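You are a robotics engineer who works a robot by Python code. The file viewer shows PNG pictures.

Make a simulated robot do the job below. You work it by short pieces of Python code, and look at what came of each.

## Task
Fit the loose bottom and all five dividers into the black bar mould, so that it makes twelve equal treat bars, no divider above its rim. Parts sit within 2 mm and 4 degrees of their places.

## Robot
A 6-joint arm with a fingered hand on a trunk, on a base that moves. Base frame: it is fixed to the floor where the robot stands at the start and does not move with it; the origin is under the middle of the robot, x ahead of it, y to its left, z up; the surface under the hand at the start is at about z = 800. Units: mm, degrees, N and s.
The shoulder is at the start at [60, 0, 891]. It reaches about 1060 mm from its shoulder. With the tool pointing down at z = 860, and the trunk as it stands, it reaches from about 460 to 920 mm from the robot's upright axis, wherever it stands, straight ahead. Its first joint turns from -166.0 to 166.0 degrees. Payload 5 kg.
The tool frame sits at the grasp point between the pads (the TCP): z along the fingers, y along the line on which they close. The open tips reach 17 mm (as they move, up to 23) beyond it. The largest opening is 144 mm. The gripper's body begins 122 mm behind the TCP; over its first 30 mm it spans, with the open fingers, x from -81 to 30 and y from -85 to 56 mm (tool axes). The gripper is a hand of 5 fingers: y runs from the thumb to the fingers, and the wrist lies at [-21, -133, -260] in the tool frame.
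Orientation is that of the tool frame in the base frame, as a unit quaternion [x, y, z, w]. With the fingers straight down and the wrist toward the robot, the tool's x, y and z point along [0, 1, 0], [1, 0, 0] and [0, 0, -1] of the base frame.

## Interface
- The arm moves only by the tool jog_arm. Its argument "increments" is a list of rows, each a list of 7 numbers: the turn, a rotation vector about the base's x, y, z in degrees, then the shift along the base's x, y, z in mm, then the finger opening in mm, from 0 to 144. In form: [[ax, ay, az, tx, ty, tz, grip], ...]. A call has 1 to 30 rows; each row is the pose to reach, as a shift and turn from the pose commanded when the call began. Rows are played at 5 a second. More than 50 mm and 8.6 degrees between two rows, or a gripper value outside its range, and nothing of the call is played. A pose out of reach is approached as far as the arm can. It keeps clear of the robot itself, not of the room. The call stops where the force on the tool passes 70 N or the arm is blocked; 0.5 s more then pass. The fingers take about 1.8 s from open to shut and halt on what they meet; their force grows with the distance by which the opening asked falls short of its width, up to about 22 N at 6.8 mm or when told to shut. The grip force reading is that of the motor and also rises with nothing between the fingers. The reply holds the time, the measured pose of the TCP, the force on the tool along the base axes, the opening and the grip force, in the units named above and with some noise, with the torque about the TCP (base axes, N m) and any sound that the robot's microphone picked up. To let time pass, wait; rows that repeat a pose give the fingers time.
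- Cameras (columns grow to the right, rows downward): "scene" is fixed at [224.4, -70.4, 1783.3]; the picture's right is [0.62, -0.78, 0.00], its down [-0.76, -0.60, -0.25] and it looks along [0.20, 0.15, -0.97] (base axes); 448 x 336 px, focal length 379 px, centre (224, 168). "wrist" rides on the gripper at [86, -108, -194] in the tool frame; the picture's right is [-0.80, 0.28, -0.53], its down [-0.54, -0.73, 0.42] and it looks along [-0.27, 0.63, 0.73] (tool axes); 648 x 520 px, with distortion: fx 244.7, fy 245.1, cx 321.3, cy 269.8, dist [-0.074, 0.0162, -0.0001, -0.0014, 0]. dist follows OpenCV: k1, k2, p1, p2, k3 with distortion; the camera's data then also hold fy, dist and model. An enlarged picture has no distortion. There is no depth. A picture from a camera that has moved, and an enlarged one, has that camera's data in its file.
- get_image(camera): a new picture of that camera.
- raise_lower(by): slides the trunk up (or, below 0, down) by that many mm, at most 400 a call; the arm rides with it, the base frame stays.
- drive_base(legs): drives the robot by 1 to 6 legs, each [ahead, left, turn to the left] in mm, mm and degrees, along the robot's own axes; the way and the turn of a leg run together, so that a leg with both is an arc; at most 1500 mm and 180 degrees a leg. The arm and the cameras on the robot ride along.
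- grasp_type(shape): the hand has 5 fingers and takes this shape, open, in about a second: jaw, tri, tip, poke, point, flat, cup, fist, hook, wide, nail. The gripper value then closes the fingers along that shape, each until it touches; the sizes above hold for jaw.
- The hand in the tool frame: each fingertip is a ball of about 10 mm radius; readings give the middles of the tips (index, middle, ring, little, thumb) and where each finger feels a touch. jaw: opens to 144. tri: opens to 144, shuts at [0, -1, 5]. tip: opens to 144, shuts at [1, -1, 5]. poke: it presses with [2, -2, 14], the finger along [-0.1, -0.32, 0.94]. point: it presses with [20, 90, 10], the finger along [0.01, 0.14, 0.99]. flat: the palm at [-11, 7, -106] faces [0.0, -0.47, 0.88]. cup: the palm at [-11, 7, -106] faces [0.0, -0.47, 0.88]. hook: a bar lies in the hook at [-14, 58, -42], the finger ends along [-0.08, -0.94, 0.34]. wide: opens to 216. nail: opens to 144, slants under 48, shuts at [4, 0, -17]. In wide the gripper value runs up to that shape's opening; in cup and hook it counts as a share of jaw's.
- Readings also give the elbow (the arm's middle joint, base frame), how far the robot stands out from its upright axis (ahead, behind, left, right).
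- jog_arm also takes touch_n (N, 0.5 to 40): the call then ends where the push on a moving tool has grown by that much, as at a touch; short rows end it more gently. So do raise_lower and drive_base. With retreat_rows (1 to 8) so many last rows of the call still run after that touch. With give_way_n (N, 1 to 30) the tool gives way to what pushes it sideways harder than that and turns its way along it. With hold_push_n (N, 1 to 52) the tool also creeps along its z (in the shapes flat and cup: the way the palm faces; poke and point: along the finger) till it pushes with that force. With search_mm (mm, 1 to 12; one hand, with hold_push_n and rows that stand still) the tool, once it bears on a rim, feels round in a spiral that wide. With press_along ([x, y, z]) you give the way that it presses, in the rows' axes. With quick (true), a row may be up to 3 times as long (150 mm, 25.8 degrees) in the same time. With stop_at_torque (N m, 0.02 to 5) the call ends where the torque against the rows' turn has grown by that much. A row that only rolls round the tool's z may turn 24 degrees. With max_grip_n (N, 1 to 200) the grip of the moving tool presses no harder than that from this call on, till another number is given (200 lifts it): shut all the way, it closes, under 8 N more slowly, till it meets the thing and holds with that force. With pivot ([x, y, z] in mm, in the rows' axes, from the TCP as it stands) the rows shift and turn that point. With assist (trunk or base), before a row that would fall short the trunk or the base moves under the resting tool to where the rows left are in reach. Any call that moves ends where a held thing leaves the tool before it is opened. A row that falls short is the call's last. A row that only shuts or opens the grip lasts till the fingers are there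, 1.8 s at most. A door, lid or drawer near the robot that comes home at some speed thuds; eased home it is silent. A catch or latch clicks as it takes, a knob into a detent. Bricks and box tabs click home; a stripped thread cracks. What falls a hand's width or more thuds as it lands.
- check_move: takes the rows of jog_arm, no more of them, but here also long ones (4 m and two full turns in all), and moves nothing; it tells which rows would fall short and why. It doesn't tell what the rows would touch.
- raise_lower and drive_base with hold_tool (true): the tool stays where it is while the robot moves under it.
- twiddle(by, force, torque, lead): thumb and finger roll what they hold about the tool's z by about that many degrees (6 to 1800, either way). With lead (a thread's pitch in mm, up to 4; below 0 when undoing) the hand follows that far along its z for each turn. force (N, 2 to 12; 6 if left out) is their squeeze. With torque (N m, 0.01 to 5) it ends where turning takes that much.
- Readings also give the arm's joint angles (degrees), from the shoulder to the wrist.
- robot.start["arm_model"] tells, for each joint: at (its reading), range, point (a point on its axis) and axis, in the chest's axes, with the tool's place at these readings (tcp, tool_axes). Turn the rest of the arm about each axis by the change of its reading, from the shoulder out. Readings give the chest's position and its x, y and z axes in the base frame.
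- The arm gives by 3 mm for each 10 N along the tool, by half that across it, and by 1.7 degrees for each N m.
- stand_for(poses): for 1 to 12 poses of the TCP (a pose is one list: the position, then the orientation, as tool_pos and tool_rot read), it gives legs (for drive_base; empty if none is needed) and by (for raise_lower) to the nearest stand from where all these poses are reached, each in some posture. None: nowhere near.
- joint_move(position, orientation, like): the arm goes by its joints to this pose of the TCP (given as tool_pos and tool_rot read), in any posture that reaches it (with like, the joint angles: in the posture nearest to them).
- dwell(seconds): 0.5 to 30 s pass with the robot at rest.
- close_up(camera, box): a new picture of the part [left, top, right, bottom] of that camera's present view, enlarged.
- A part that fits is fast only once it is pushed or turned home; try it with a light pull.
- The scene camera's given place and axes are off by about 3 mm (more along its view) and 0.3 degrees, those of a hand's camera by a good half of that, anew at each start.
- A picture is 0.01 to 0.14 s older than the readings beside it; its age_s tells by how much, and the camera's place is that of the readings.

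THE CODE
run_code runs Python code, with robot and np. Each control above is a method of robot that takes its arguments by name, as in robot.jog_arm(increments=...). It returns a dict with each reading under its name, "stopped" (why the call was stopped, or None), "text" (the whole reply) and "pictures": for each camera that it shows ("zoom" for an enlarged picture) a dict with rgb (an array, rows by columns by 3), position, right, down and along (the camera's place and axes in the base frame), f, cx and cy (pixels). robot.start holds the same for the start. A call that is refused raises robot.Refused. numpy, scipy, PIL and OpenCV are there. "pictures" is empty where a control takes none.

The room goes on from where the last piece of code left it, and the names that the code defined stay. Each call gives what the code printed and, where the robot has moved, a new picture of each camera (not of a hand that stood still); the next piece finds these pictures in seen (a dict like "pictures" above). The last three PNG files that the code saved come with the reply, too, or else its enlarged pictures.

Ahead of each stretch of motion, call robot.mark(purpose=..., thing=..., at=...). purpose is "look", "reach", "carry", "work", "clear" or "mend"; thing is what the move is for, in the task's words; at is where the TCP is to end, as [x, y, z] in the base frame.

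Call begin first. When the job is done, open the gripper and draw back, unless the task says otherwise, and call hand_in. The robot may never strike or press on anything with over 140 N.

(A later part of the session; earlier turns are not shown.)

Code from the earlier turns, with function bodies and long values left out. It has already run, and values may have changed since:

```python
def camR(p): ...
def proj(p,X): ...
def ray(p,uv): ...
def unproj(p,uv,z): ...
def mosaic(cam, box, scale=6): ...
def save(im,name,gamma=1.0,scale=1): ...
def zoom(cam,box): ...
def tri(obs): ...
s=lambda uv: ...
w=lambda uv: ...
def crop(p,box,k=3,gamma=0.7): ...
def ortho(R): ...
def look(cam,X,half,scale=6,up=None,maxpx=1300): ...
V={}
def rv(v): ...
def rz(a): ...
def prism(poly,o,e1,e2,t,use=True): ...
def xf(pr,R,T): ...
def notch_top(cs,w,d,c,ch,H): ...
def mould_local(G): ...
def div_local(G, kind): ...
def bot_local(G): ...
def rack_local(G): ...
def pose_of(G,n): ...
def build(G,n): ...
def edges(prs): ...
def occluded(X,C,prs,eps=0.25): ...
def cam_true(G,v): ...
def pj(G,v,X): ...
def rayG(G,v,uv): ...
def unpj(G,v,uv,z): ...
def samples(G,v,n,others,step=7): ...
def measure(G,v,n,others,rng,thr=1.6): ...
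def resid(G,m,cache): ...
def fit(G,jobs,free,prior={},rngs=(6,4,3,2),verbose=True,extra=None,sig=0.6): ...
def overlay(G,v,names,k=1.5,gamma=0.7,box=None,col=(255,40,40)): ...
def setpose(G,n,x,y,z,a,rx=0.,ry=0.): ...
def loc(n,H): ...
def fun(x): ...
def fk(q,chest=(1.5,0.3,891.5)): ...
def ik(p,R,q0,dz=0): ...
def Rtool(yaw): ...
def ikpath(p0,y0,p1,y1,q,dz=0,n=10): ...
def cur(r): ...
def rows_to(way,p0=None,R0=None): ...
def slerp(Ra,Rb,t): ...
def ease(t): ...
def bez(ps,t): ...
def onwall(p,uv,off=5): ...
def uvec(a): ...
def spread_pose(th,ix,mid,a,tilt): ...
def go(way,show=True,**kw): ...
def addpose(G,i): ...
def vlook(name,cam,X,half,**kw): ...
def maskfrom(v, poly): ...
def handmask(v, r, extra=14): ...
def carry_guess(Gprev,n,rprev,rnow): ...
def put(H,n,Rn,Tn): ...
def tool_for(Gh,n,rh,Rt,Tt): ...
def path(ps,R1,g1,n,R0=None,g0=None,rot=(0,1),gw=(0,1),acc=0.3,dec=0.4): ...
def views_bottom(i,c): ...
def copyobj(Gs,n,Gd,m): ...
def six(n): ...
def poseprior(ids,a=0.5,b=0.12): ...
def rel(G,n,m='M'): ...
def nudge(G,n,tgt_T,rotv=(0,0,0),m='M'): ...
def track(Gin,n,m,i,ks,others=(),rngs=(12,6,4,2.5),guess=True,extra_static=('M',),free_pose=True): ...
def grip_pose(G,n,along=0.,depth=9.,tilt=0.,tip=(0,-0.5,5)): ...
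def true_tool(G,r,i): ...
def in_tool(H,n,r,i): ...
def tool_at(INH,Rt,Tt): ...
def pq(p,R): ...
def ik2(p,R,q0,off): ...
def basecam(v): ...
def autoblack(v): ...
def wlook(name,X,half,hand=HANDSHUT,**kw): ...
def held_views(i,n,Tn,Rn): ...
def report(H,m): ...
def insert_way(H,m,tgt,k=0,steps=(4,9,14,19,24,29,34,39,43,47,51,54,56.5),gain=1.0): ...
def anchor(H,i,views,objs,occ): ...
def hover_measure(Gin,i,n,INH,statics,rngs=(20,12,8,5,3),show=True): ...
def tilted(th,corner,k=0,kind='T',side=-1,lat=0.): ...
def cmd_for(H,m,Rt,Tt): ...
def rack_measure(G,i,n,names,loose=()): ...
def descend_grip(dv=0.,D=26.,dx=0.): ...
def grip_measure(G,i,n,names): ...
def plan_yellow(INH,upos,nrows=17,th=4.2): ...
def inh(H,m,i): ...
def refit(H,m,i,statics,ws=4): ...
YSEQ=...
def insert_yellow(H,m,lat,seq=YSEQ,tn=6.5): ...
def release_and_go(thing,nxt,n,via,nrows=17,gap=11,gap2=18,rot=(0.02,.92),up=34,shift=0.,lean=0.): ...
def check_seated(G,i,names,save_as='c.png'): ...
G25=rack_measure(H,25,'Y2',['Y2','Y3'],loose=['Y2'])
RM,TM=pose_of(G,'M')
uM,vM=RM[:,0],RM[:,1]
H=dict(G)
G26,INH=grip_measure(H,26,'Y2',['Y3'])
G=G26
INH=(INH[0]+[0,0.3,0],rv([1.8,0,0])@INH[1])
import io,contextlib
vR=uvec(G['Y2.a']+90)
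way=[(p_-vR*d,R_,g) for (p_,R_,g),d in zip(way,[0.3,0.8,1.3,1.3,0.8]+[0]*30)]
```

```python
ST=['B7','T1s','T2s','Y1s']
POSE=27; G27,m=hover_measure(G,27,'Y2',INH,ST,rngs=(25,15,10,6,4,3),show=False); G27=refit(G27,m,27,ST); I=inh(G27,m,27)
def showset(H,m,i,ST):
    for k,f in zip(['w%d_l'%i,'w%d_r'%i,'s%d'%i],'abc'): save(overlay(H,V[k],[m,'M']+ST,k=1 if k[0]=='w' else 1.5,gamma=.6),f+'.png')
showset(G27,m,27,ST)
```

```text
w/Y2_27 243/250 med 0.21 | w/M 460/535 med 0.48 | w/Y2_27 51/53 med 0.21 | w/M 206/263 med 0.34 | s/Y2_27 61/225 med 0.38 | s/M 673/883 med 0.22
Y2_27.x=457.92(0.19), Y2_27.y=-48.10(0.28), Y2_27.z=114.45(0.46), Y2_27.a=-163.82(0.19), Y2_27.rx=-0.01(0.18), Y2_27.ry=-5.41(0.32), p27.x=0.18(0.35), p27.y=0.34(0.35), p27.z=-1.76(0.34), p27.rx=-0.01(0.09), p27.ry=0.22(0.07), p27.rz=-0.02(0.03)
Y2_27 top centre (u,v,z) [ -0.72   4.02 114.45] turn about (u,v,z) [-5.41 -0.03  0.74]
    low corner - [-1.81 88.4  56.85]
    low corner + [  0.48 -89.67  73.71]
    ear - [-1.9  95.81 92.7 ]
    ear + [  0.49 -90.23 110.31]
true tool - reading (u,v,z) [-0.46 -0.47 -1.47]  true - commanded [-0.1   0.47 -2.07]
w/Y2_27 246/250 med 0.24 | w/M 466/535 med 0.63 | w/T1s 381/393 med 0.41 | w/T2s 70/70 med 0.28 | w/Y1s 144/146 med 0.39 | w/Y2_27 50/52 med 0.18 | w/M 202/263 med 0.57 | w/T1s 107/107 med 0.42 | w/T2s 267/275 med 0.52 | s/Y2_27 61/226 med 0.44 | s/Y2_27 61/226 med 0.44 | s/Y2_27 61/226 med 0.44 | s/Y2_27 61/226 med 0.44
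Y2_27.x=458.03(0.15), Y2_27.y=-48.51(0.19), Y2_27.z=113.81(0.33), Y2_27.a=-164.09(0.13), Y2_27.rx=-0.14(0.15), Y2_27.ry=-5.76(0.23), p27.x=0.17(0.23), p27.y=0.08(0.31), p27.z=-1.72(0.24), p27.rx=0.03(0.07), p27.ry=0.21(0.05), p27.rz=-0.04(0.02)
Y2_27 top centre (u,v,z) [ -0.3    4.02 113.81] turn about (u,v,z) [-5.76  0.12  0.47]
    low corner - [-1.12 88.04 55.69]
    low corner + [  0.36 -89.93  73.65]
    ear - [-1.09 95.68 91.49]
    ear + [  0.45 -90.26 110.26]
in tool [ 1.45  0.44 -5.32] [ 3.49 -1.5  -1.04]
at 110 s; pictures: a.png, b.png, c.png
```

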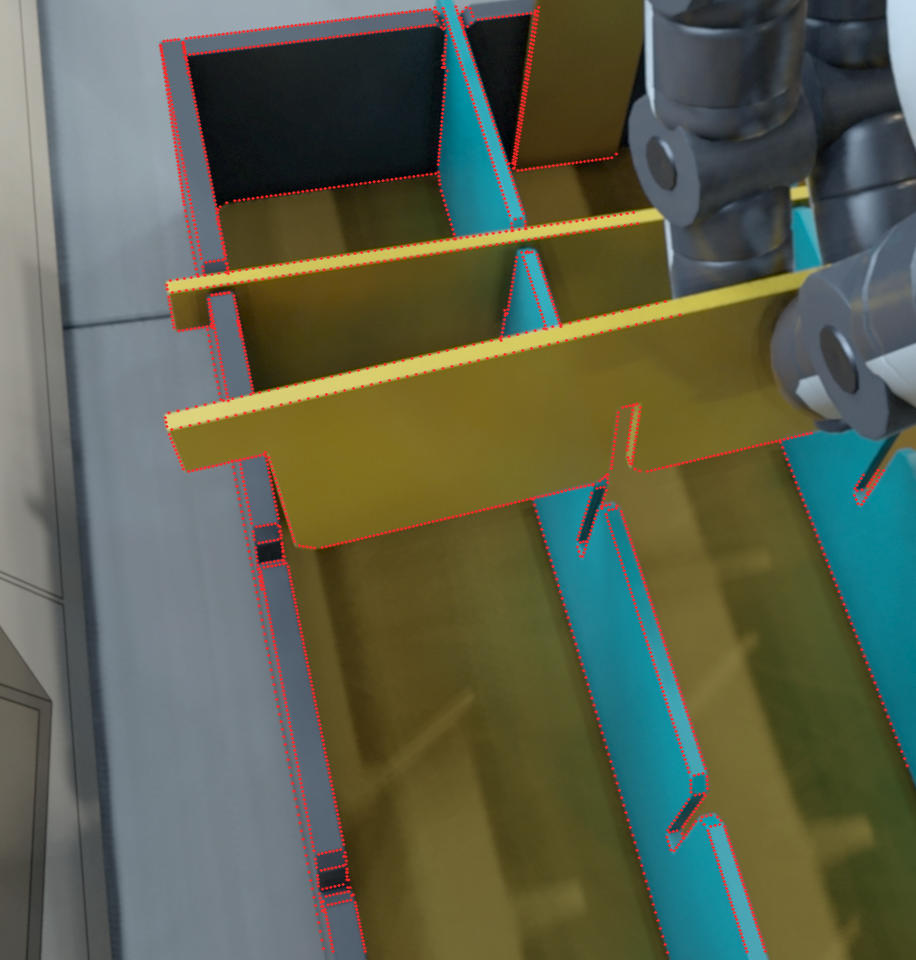

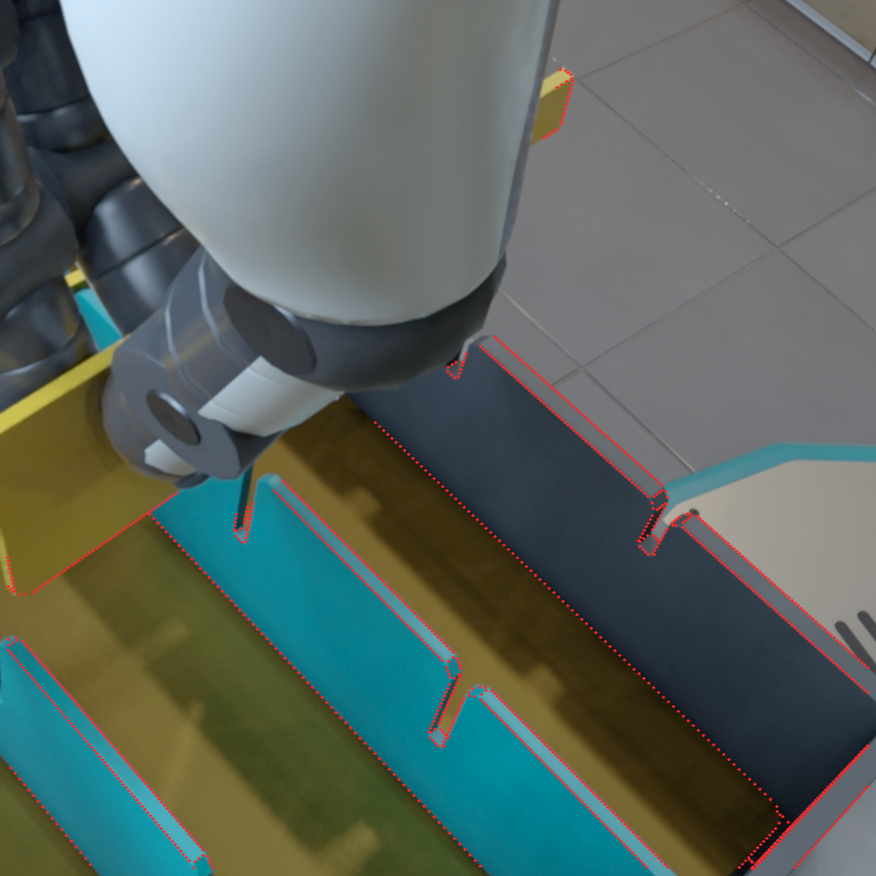

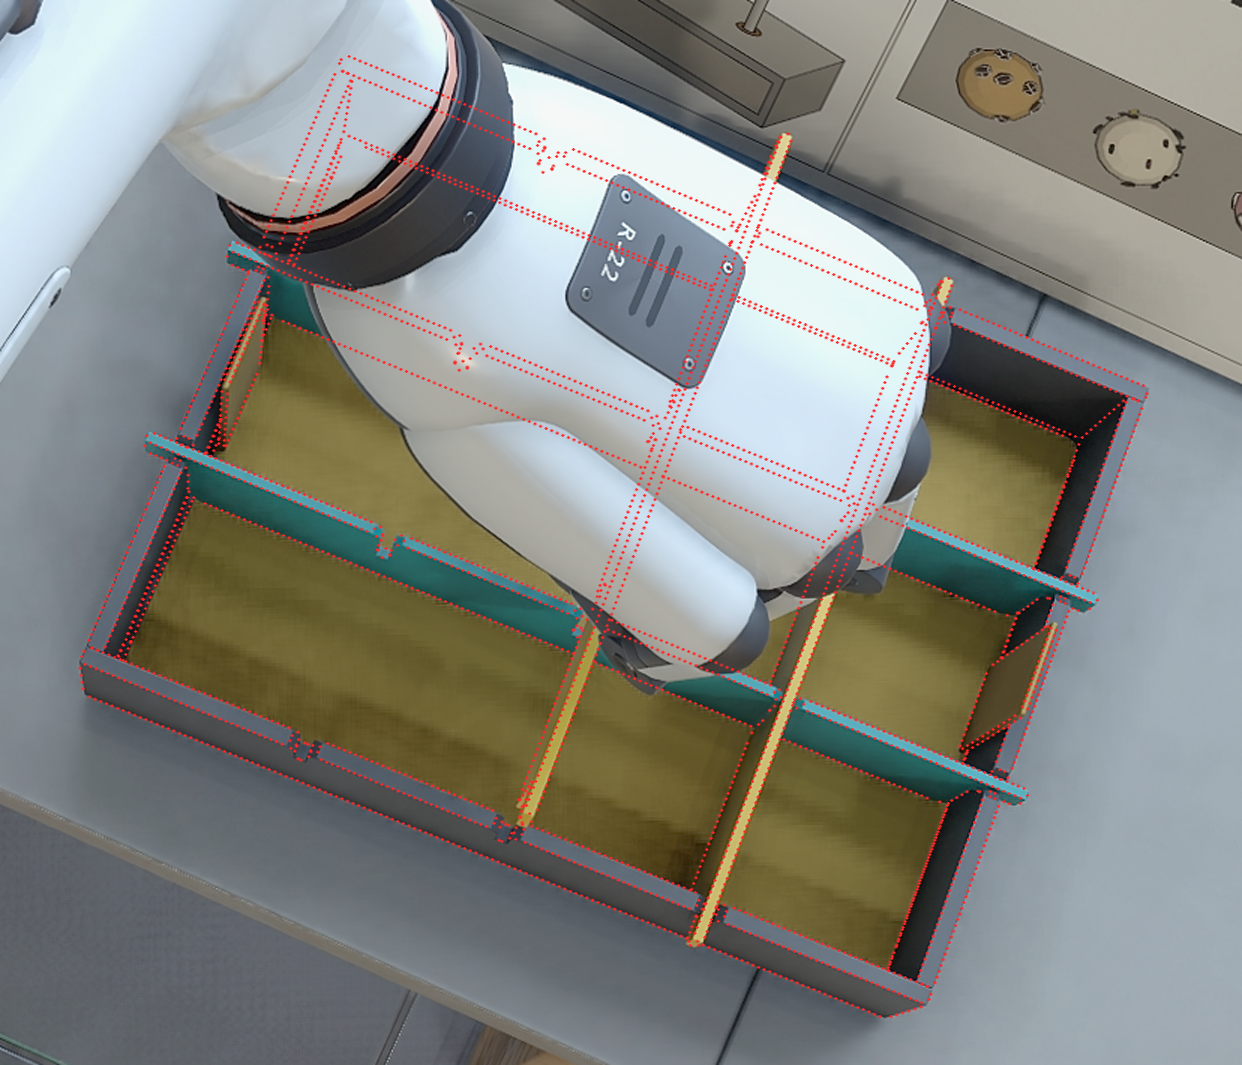

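```python
seq=[(5.2,88.0,54.5),(4.6,88,52),(4.3,88,49)]+YSEQ[3:]
r=insert_yellow(G27,m,-0.2,seq=seq)
```

```text
every row is in reach

clock: 113.8
tool_pos: [453.6, -50.3, 851.8]
tool_rot: [0.991, 0.127, 0.018, 0.03]
ft_force: [-0.4, 0.2, 5.2]
torque: [0.01, -0.02, -0.03]
finger_gap: 0.1
gripper_force: 21.9
shape: tri
fingertips: [[11.8, 6.9, 6.0], [-13.0, 7.9, 4.5], [-35.5, -6.0, -92.7], [-51.8, -8.2, -100.4], [0.5, -11.2, 2.8]]
touch: [[13.1, 0.2, 5.1], [-13.4, 0.4, 3.8], -, -, [0.0, -2.9, 3.6]]
joint angles: [-10.4, 8.8, 0.0, 105.3, -67.3, 80.7, 81.5]
elbow: [2.3, 18.3, 1236.0]
joints allow a turn about the tool's z of: [150.0, -60.0]
trunk travel left (down, up): [-300.0, 290.0]
robot x, y, heading: [-153.4, -4.0, 0.1]
stands out: [662.0, 319.0, 319.0, 319.0]
chest position: [-147.8, -0.8, 890.8]
chest axes: [[1.0, -0.0001, -0.0006], [0.0001, 1.0, -0.0006], [0.0006, 0.0006, 1.0]]
stopped: None | pos err [ 1.28 -0.25  1.63] rot err [ 0.3   0.23 -0.16]
force u,v,z [-0.3  -0.33  5.2 ]
at 114 s; pictures: scene, wrist
```

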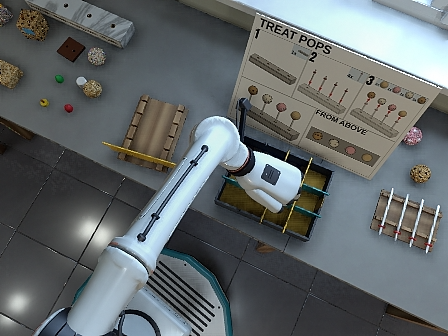

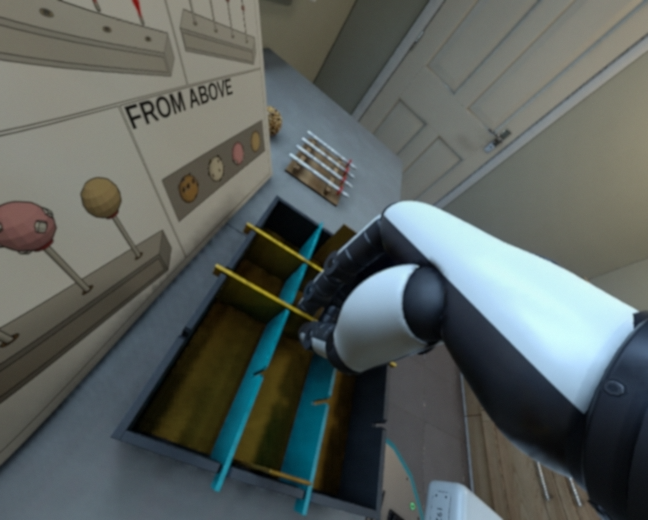

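```python
POSE=28; G28,m=hover_measure(G27,28,'Y2',I,ST,rngs=(25,15,10,6,4,3),show=False); G28=refit(G28,m,28,ST); I=inh(G28,m,28); showset(G28,m,28,ST)
```

```text
w/Y2_28 144/171 med 0.10 | w/M 390/520 med 0.59 | w/Y2_28 18/27 med 0.35 | w/M 248/267 med 0.45 | s/Y2_28 77/185 med 0.21 | s/M 812/888 med 0.23
Y2_28.x=454.12(0.16), Y2_28.y=-50.20(0.18), Y2_28.z=55.14(0.32), Y2_28.a=-164.39(0.11), Y2_28.rx=2.43(0.43), Y2_28.ry=-0.15(0.21), p28.x=0.28(0.31), p28.y=-1.10(0.29), p28.z=-1.63(0.24), p28.rx=0.25(0.08), p28.ry=0.13(0.07), p28.rz=-0.02(0.03)
Y2_28 top centre (u,v,z) [ 0.29 -0.2  55.14] turn about (u,v,z) [-0.15 -2.43  0.17]
    low corner - [ 2.13 89.12  5.57]
    low corner + [  2.65 -89.77   6.03]
    ear - [ 0.57 93.21 41.91]
    ear + [  1.12 -93.68  42.39]
true tool - reading (u,v,z) [ 0.22 -0.25 -2.1 ]  true - commanded [ 0.8   0.92 -0.47]
w/Y2_28 142/171 med 0.10 | w/M 388/516 med 0.77 | w/T1s 432/460 med 0.51 | w/T2s 13/13 med 1.56 | w/Y1s 190/206 med 0.83 | w/Y2_28 17/27 med 0.35 | w/M 252/268 med 0.55 | w/T1s 166/177 med 0.43 | w/T2s 248/259 med 1.67 | s/Y2_28 77/187 med 0.09 | s/Y2_28 77/187 med 0.09 | s/Y2_28 77/187 med 0.09 | s/Y2_28 77/187 med 0.09
Y2_28.x=454.18(0.12), Y2_28.y=-50.12(0.12), Y2_28.z=55.15(0.23), Y2_28.a=-164.41(0.06), Y2_28.rx=2.53(0.24), Y2_28.ry=-0.13(0.15), p28.x=-0.05(0.17), p28.y=-0.80(0.21), p28.z=-1.67(0.15), p28.rx=0.18(0.06), p28.ry=0.03(0.05), p28.rz=-0.01(0.02)
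Y2_28 top centre (u,v,z) [ 0.23 -0.13 55.15] turn about (u,v,z) [-0.12 -2.53  0.15]
    low corner - [ 2.18 89.21  5.61]
    low corner + [  2.63 -89.67   6.01]
    ear - [ 0.57 93.29 41.95]
    ear + [  1.04 -93.59  42.37]
in tool [ 1.    0.19 -6.14] [ 0.98 -1.7  -1.04]
at 114 s; pictures: a.png, b.png, c.png
```

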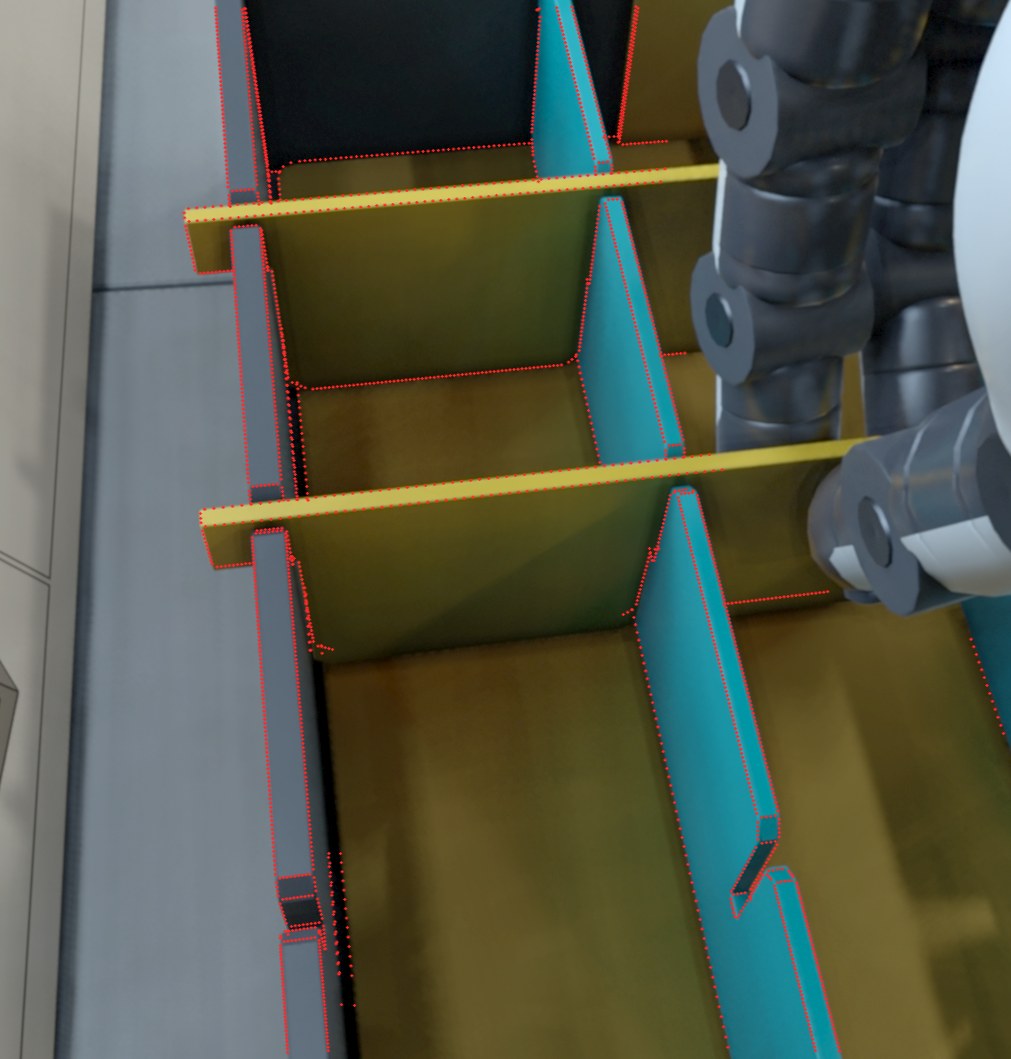

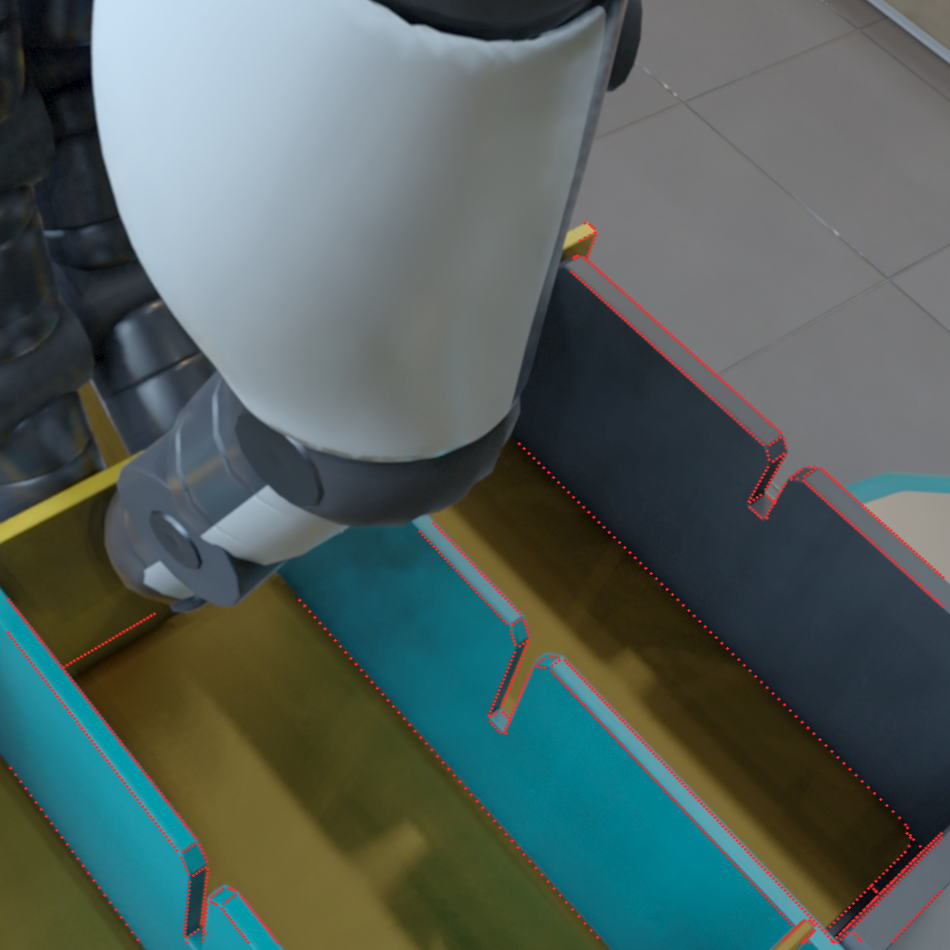

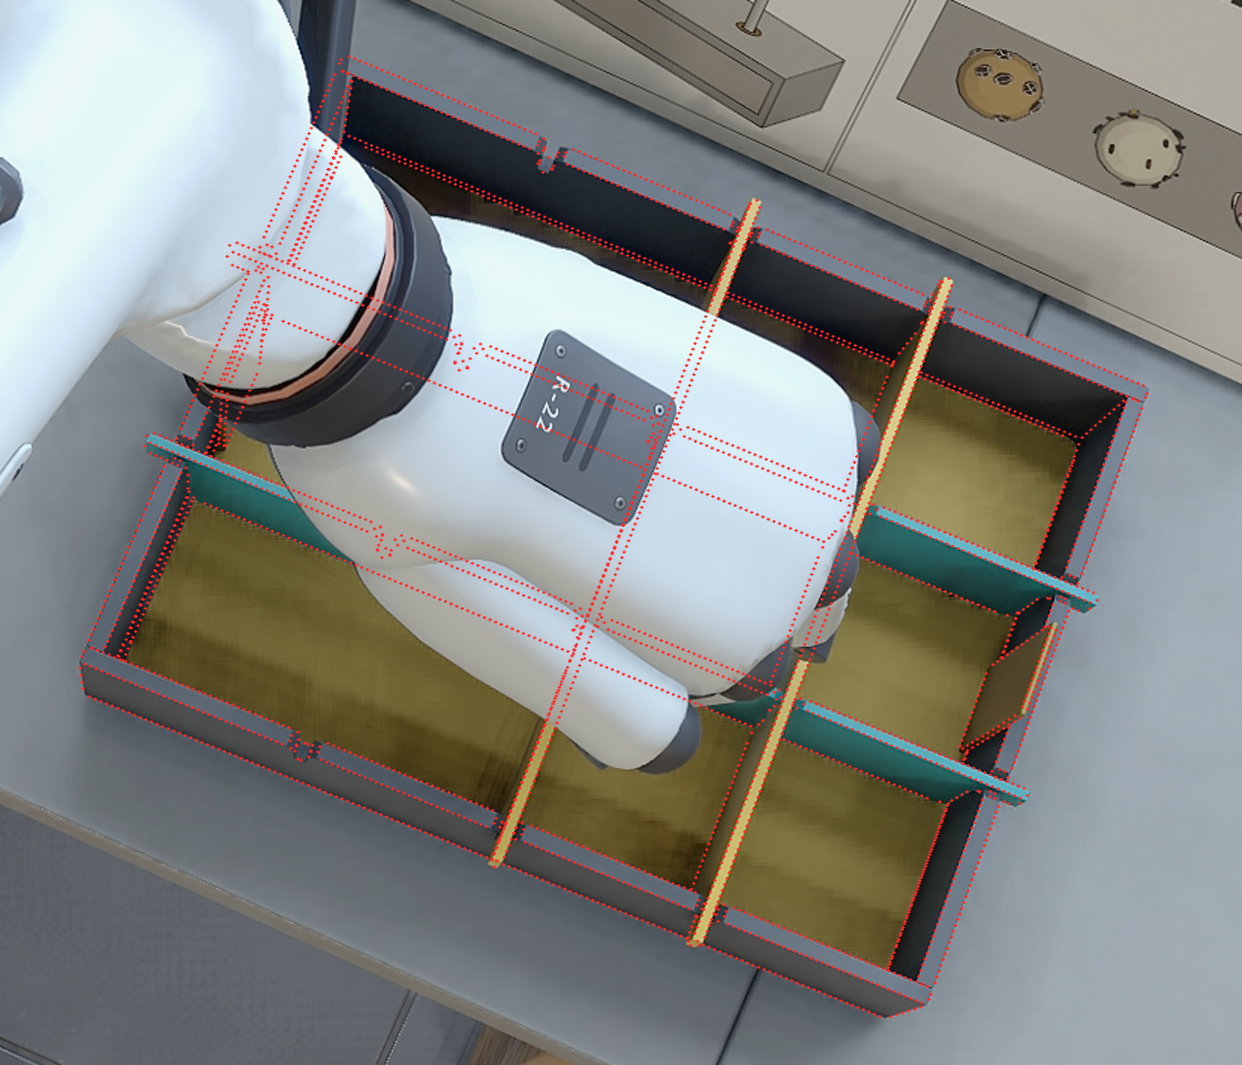

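```python
G=G28; setpose(G,'Y2s',*(TM+uM*0.2)[:2],55.3,G['M.a']-90)
r=release_and_go('second yellow divider','third yellow divider','Y3',(375,115,945),gap=12,gap2=16,nrows=16)
```

```text
[451.4, -50.9, 884.1] [1.2, -1.0, 0.1] [[11.5, 16.0, 5.8], [-13.1, 16.1, 5.0], [-35.6, -10.1, -78.6], [-52.0, -10.4, -87.7], [0.2, -18.0, 4.2]] None
every row is in reach
fingertips at the last pose, as now bent (base frame): [[315.0, 287.0, 876.0],
clock: 119.9
tool_pos: [302.5, 269.8, 880.1]
tool_rot: [0.564, 0.825, 0.033, 0.023]
ft_force: [0.2, 0.6, -0.1]
torque: [-0.02, 0.0, -0.02]
finger_gap: 17.4
gripper_force: 0.1
shape: tri
fingertips: [[12.1, 18.5, 5.5], [-13.0, 18.0, 4.7], [-35.6, -10.1, -78.6], [-52.0, -10.4, -87.7], [-0.6, -20.1, 4.8]]
joint angles: [-37.3, -18.6, 0.0, 129.4, -30.4, 35.4, 21.6]
elbow: [-147.6, -46.5, 1240.2]
joints allow a turn about the tool's z of: [210.0, 0.0]
trunk travel left (down, up): [-300.0, 290.0]
robot x, y, heading: [-153.4, -4.0, 0.1]
stands out: [527.0, 319.0, 319.0, 319.0]
chest position: [-148.9, 0.5, 891.0]
chest axes: [[1.0, -0.0001, -0.0002], [0.0001, 1.0, -0.0008], [0.0002, 0.0008, 1.0]]
stopped: None | pos err [-2.43  0.4  -0.82] rot err [-0.18  0.35 -0.07]
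at 120 s; pictures: scene, wrist
```

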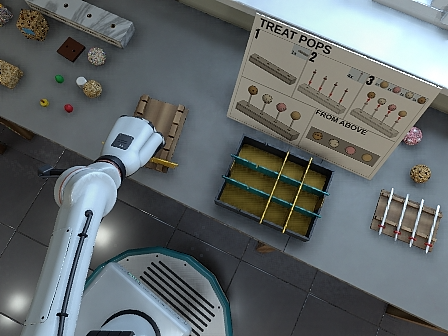

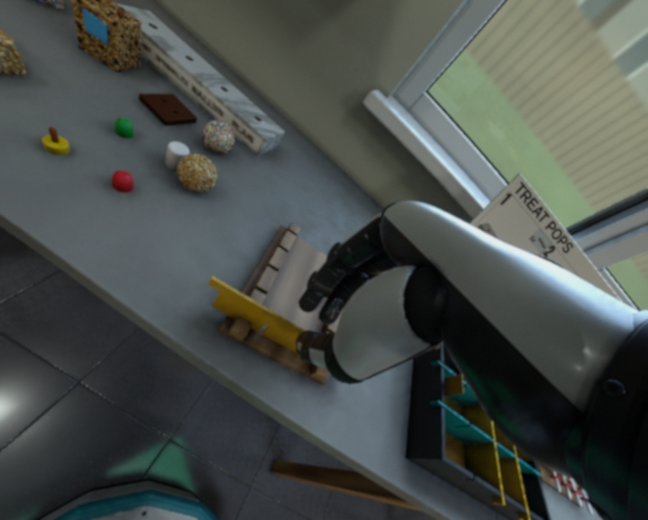

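```python
POSE=29; p,R=cur(r)
H=check_seated(G,29,['T1s','T2s','Y1s','Y2s'])
G29=rack_measure(H,29,'Y3',['Y3'])
```

```text
s/M 867/885 med 0.24 | s/T1s 281/284 med 0.05 | s/T2s 279/280 med 0.07 | s/Y1s 192/196 med 0.06 | s/Y2s 178/198 med 0.08
M.x=454.21(0.08), M.y=-49.87(0.08), M.a=-74.55(0.04), T1s.x=483.23(0.11), T1s.y=-41.51(0.17), T1s.a=-74.46(0.07), T1s.rx=0.17(0.37), T2s.x=425.34(0.11), T2s.y=-57.66(0.18), T2s.a=-74.55(0.07), T2s.rx=0.18(0.35), Y1s.x=470.22(0.44), Y1s.y=-107.40(0.21), Y1s.a=-164.59(0.12), Y1s.rx=-0.05(0.32), Y2s.x=454.21(0.52), Y2s.y=-49.98(0.25), Y2s.a=-164.45(0.15), Y2s.rx=-0.03(0.35)
T1s [-0.32 30.19 55.49] [ 0.17 -0.04  0.09]
T2s [ -0.17 -29.91  55.41] [ 0.18 -0.1   0.  ]
Y1s [59.72  0.1  55.4 ] [ -0.04   0.04 -90.03]
Y2s [ 0.11 -0.03 55.3 ] [ -0.02   0.02 -89.9 ]
w/Y3 250/256 med 0.40 | s/Y3 83/202 med 0.81
p29.x=0.03(0.76), p29.y=-0.79(0.92), p29.z=-0.28(0.64), p29.rx=-0.06(0.18), p29.ry=-0.07(0.16), p29.rz=0.05(0.13)
divider in tool [-0.31  0.04 21.75] [ 4.51  0.13 -0.02] true-cmd [-2.15 -0.46 -0.88] [-0.24  0.28 -0.02]
at 120 s; pictures: c.png, a.png, b.png
```

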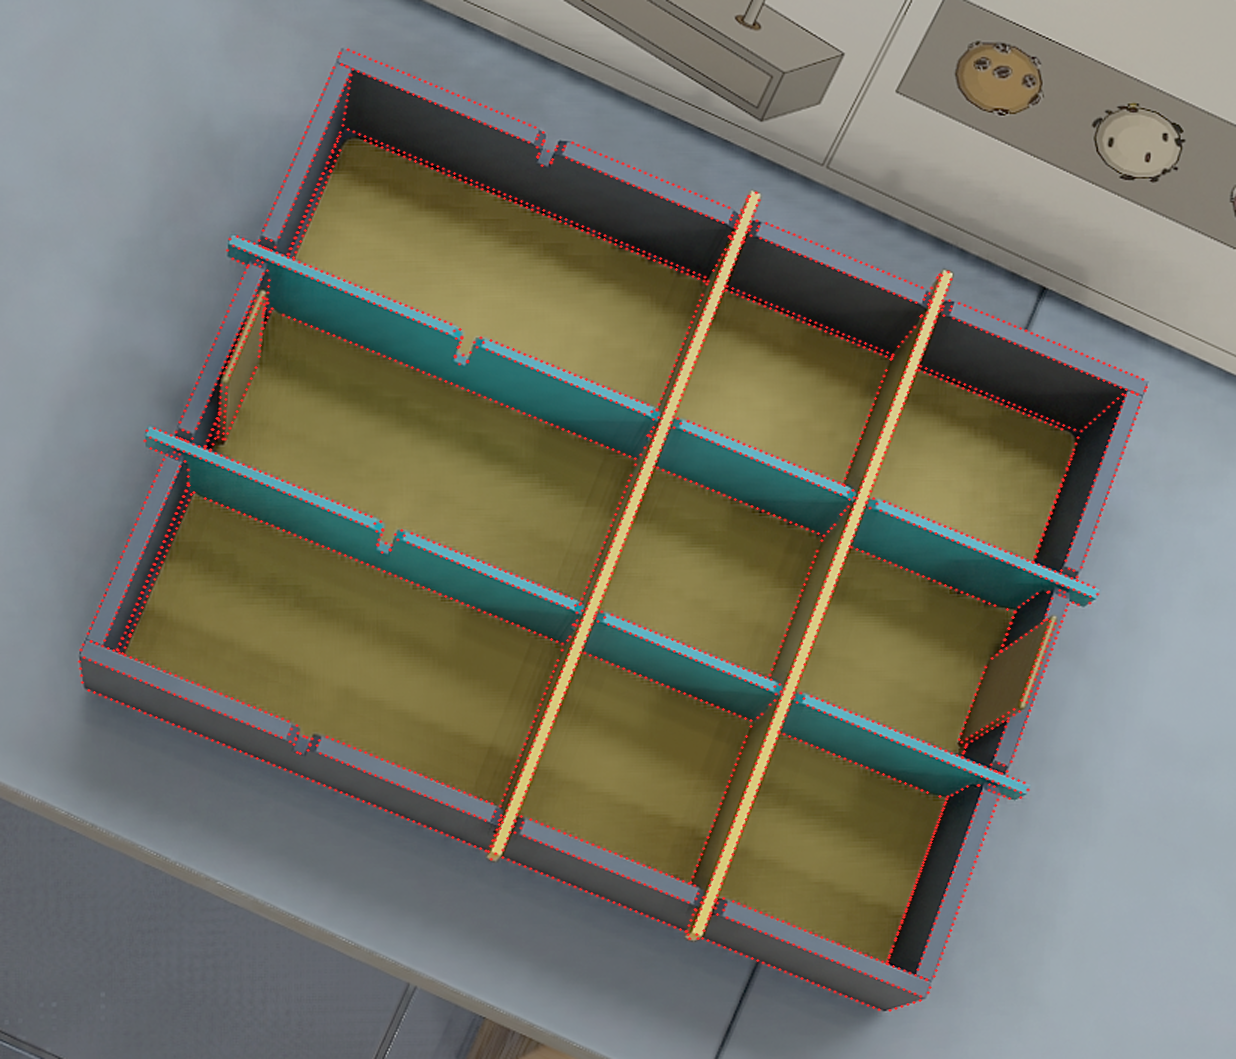

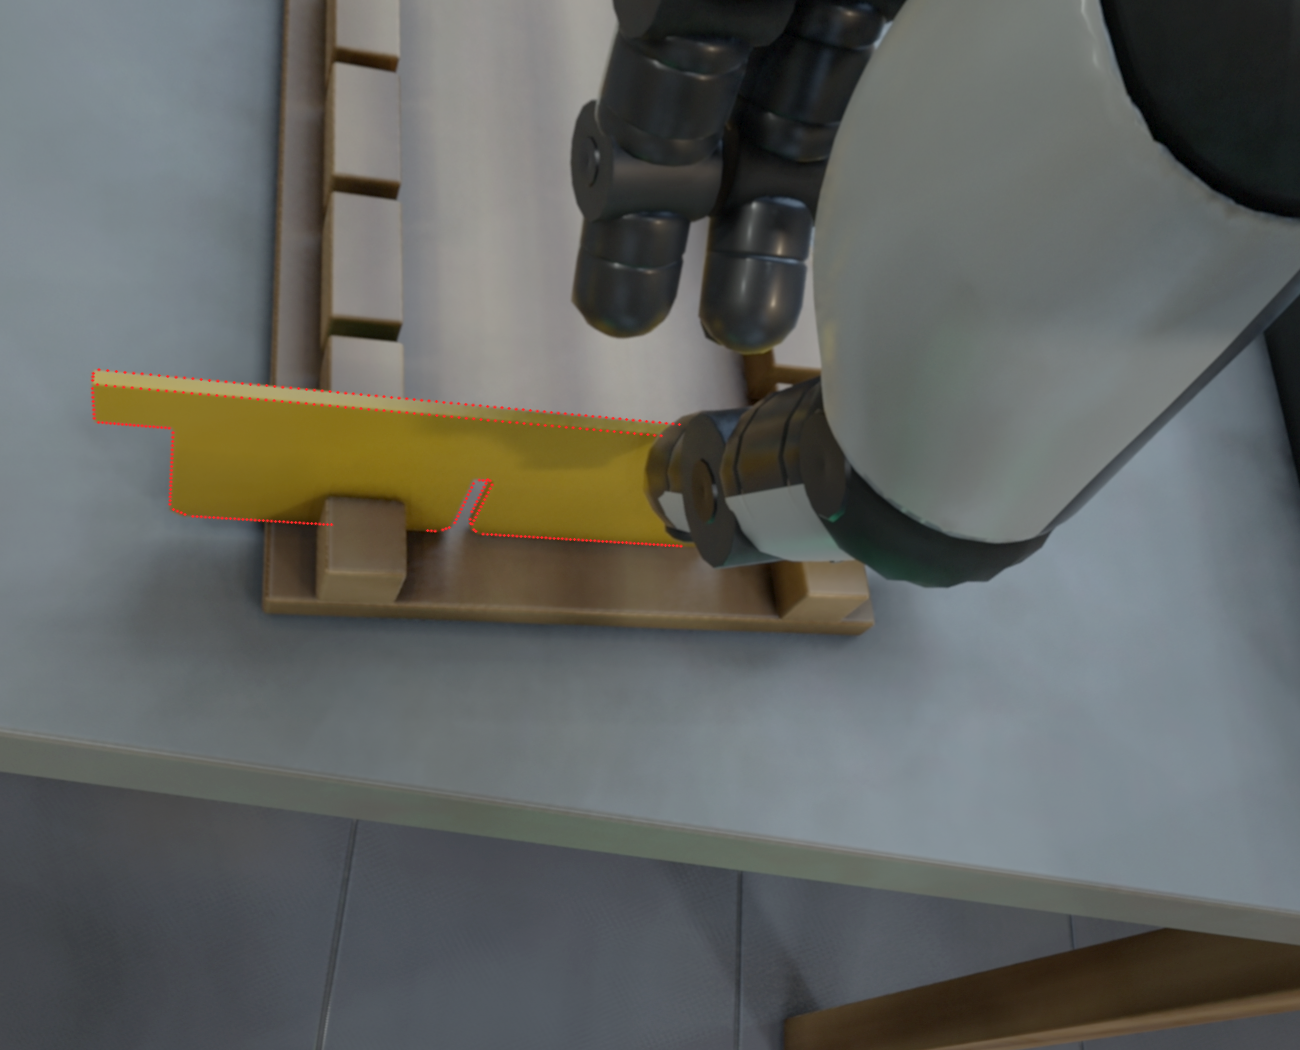

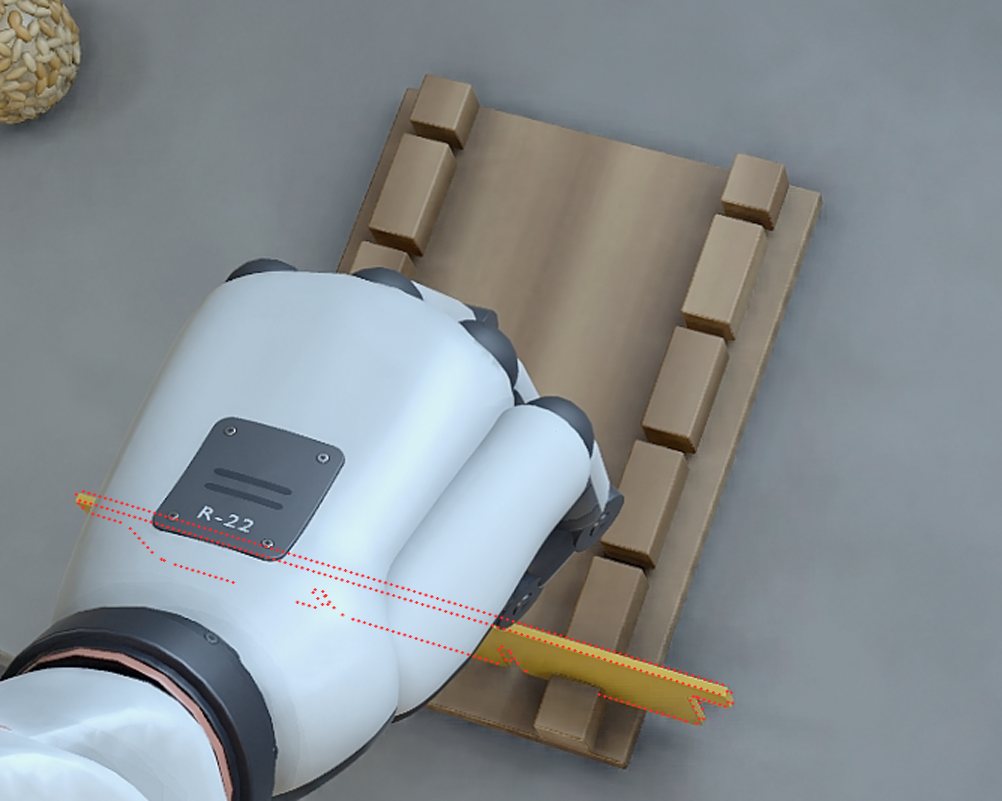

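```python
G=G29; RM,TM=pose_of(G,'M'); uM,vM=RM[:,0],RM[:,1]; r=descend_grip(1.7,25.7)
```

```text
[305.3, 270.8, 855.5] [-0.1, 0.4, -0.1] None None
clock: 122.9
tool_pos: [305.3, 270.6, 855.6]
tool_rot: [0.565, 0.824, 0.033, 0.023]
ft_force: [-1.0, -0.3, -0.2]
mean force: [-0.06, -0.12, -0.03]
torque: [-0.03, 0.0, -0.02]
finger_gap: 0.2
gripper_force: 21.8
shape: tri
fingertips: [[13.1, 6.6, 5.0], [-11.7, 7.7, 5.3], [-34.9, -9.1, -86.1], [-50.5, -10.3, -94.3], [0.1, -11.2, 3.1]]
touch: [[13.0, -0.5, 5.8], [-12.3, 1.3, 4.1], -, -, [0.6, -2.8, 4.0]]
joint angles: [-36.9, -17.1, 0.0, 131.8, -31.7, 31.0, 25.6]
elbow: [-143.6, -41.3, 1245.0]
joints allow a turn about the tool's z of: [210.0, 0.0]
trunk travel left (down, up): [-300.0, 290.0]
robot x, y, heading: [-153.4, -4.0, 0.1]
stands out: [522.0, 319.0, 319.0, 319.0]
chest position: [-148.9, 0.5, 891.0]
chest axes: [[1.0, -0.0001, -0.0002], [0.0001, 1.0, -0.0008], [0.0002, 0.0008, 1.0]]
stopped: None | pos err [-1.22  0.58  0.38] rot err [-0.17  0.35 -0.23]
at 123 s; pictures: scene, wrist
```

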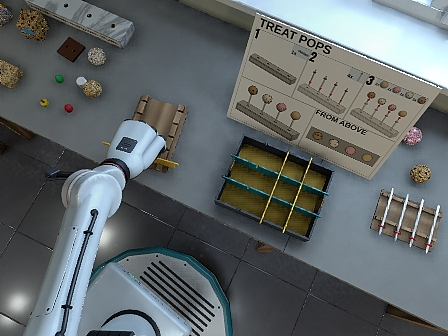

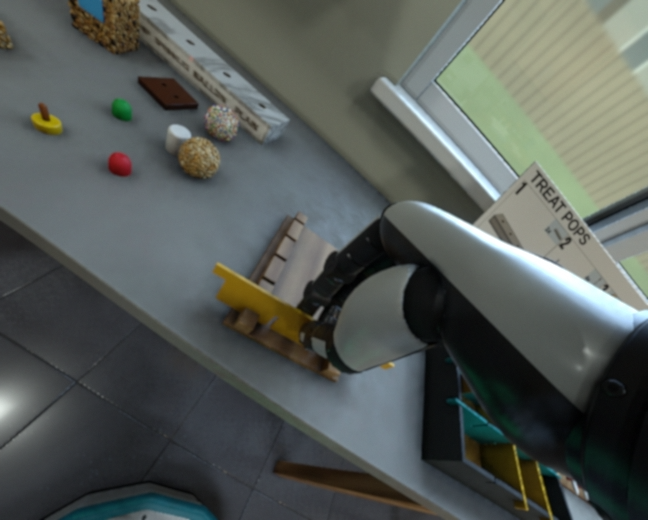

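```python
POSE=30; G30,INH=grip_measure(G,30,'Y3',[]); G=G30; RM,TM=pose_of(G,'M'); uM,vM=RM[:,0],RM[:,1]; way=plan_yellow(INH,-60.1,nrows=16)
```

```text
w/Y3_30 206/229 med 0.34 | s/Y3_30 82/204 med 0.18
p30.x=1.49(0.74), p30.y=-0.82(0.94), p30.z=-1.28(0.67), p30.rx=0.18(0.19), p30.ry=-0.00(0.20), p30.rz=-0.04(0.16), Y3_30.x=305.65(0.24), Y3_30.y=269.90(0.42), Y3_30.a=-68.02(0.14), Y3_30.rx=-2.14(0.26)
in tool [ 0.1  -0.83 -4.22] [ 6.82 -0.11 -0.9 ]
[-246.  -48.   49.] [-449.  -72.   49.] [-37. -19.   0. 128. -30.  37.  20.] cam [ 159.  305. 1079.]
[-245.  -48.   60.] [-448.  -72.   60.] [-37. -19.   0. 127. -29.  39.  18.] cam [ 160.  305. 1090.]
[-237.  -54.   85.] [-441.  -62.   83.] [-38. -20.   0. 124. -34.  45.  22.] cam [ 166.  309. 1114.]
[-217.  -60.  103.] [-421.  -49.  100.] [-37. -20.   0. 121. -39.  50.  26.] cam [ 181.  306. 1131.]
[-194.  -67.  112.] [-395.  -32.  109.] [-36. -20.   0. 120. -44.  54.  30.] cam [ 201.  300. 1139.]
[-171.  -75.  118.] [-365.  -13.  113.] [-34. -18.   0. 118. -49.  59.  36.] cam [ 224.  294. 1144.]
[-150.  -83.  121.] [-334.    5.  115.] [-33. -17.   0. 116. -54.  64.  41.] cam [ 252.  287. 1146.]
[-131.  -91.  123.] [-300.   24.  115.] [-32. -14.   0. 114. -58.  69.  46.] cam [ 282.  279. 1146.]
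[-115.  -97.  123.] [-264.   41.  114.] [-30. -11.   0. 112. -62.  75.  50.] cam [ 315.  267. 1144.]
[-100. -103.  123.] [-226.   57.  112.] [-28.  -8.   0. 109. -66.  80.  54.] cam [ 350.  253. 1142.]
[ -86. -106.  120.] [-187.   71.  108.] [-26.  -5.   0. 106. -68.  85.  57.] cam [ 385.  235. 1138.]
[ -73. -107.  116.] [-149.   82.  103.] [-24.  -1.   0. 102. -71.  90.  60.] cam [ 419.  214. 1132.]
[ -63. -106.  109.] [-114.   91.   95.] [-22.   3.   0. 100. -73.  94.  62.] cam [ 450.  193. 1123.]
[ -57. -105.   99.] [-86.  97.  84.] [-20.   6.   0.  97. -74.  98.  65.] cam [ 475.  175. 1112.]
[ -57. -103.   87.] [-68. 100.  72.] [-19.   9.   0.  95. -75. 100.  68.] cam [ 494.  163. 1099.]
[ -60. -103.   77.] [-60. 100.  62.] [-19.  11.   0.  95. -75. 102.  69.] cam [ 503.  158. 1089.]
[ -60. -103.   74.] [-60. 100.  59.] [-19.  11.   0.  95. -75. 102.  70.] cam [ 503.  158. 1086.]
every row is in reach
fingertips at the last pose, as now bent (base frame): [[454.0, 3.0, 906.0], [430.0, -4.0, 909.0], [407.0, 20.0, 999.0], [392.0, 17.0, 1008.0], [437.0, 18.0, 908.0]]
at 123 s; pictures: scene, wrist, a.png, b.png
```

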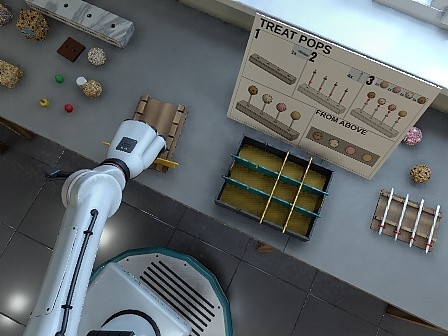

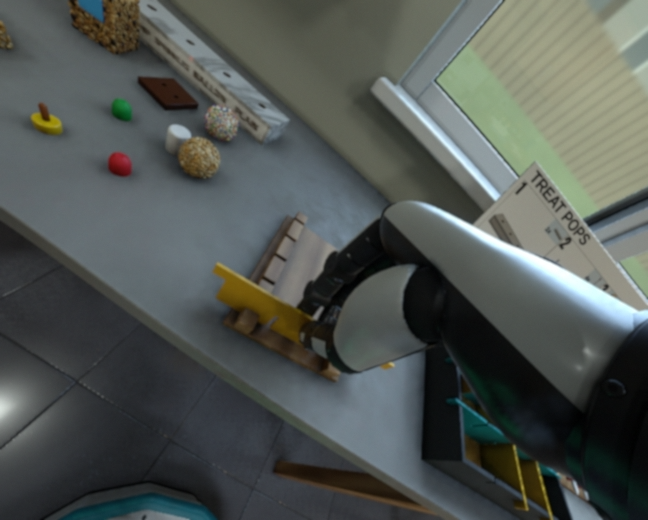

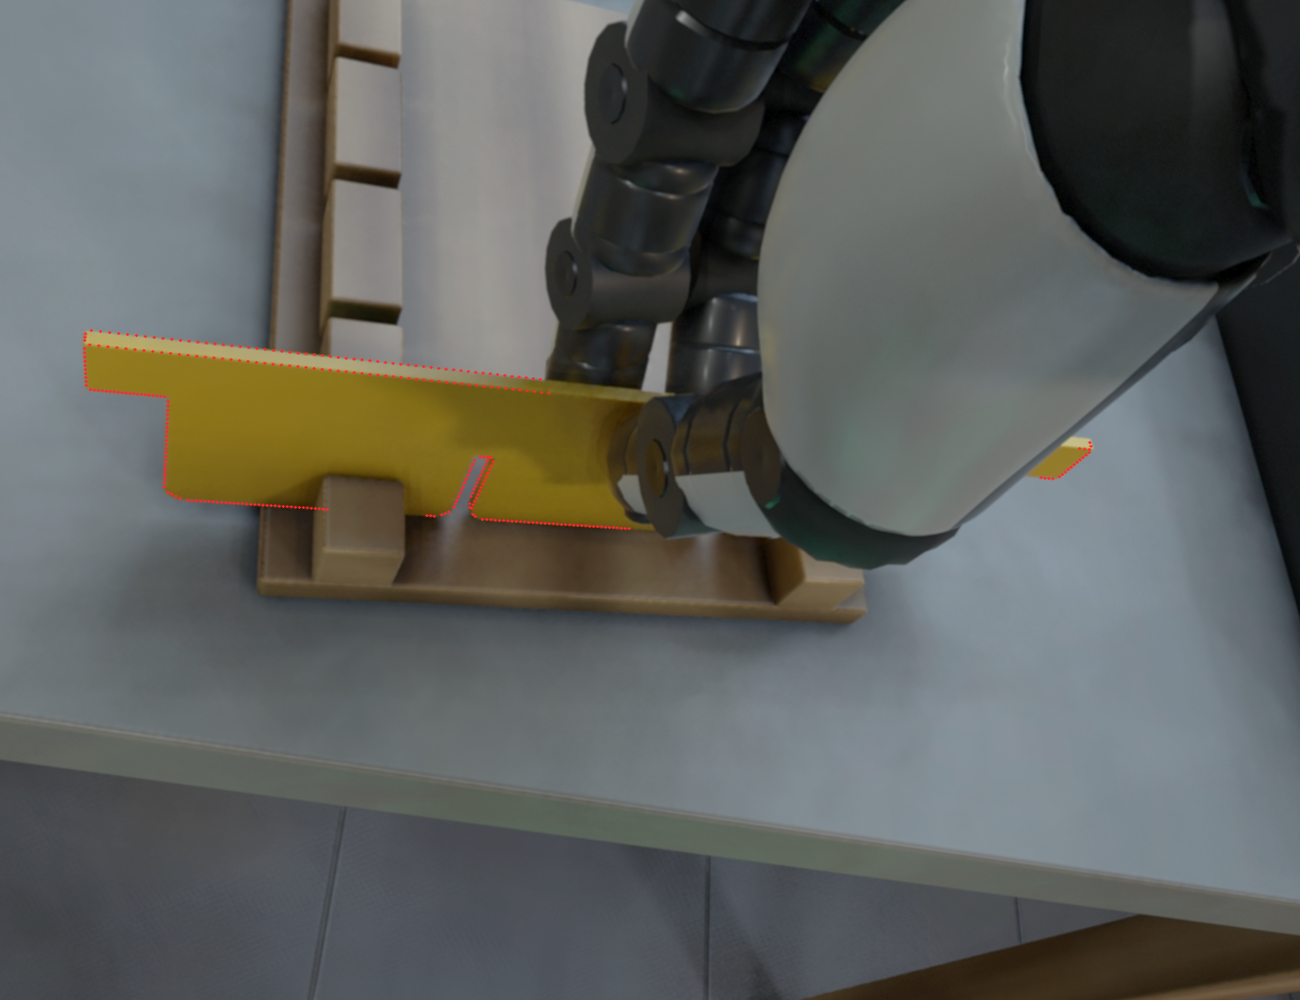

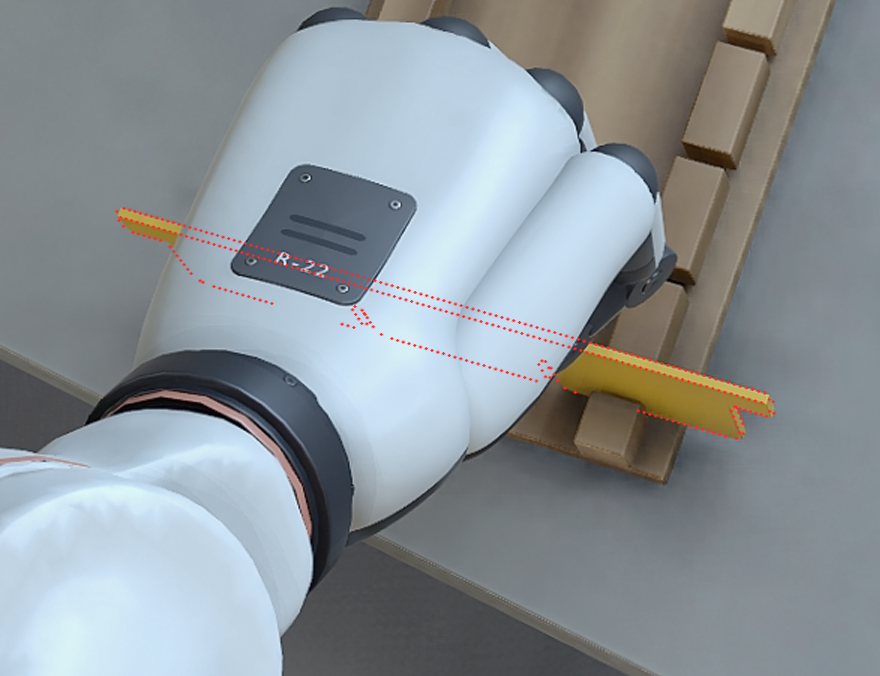

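```python
robot.mark(purpose='carry',thing='third yellow divider',at=[float(x) for x in tool_at(INH,RM@rz(-90),TM-uM*60+[0,0,55.5])[0]]); r=go(way+[way[-1]])
```

```text
Traceback (most recent call last):
  File "code86", line 1, in <module>
    robot.mark(purpose='carry',thing='third yellow divider',at=[float(x) for x in tool_at(INH,RM@rz(-90),TM-uM*60+[0,0,55.5])[0]]); r=go(way+[way[-1]])
                                                                                                                                      ~~^^^^^^^^^^^^^^^
  File "code15", line 10, in go
    rows=rows_to(way); r=robot.jog_arm(increments=rows,**kw)
                         ~~~~~~~~~~~~~^^^^^^^^^^^^^^^^^^^^^^
Refused: row 12 steps farther than a row can; nothing moved
at 123 s; pictures: scene, wrist
```

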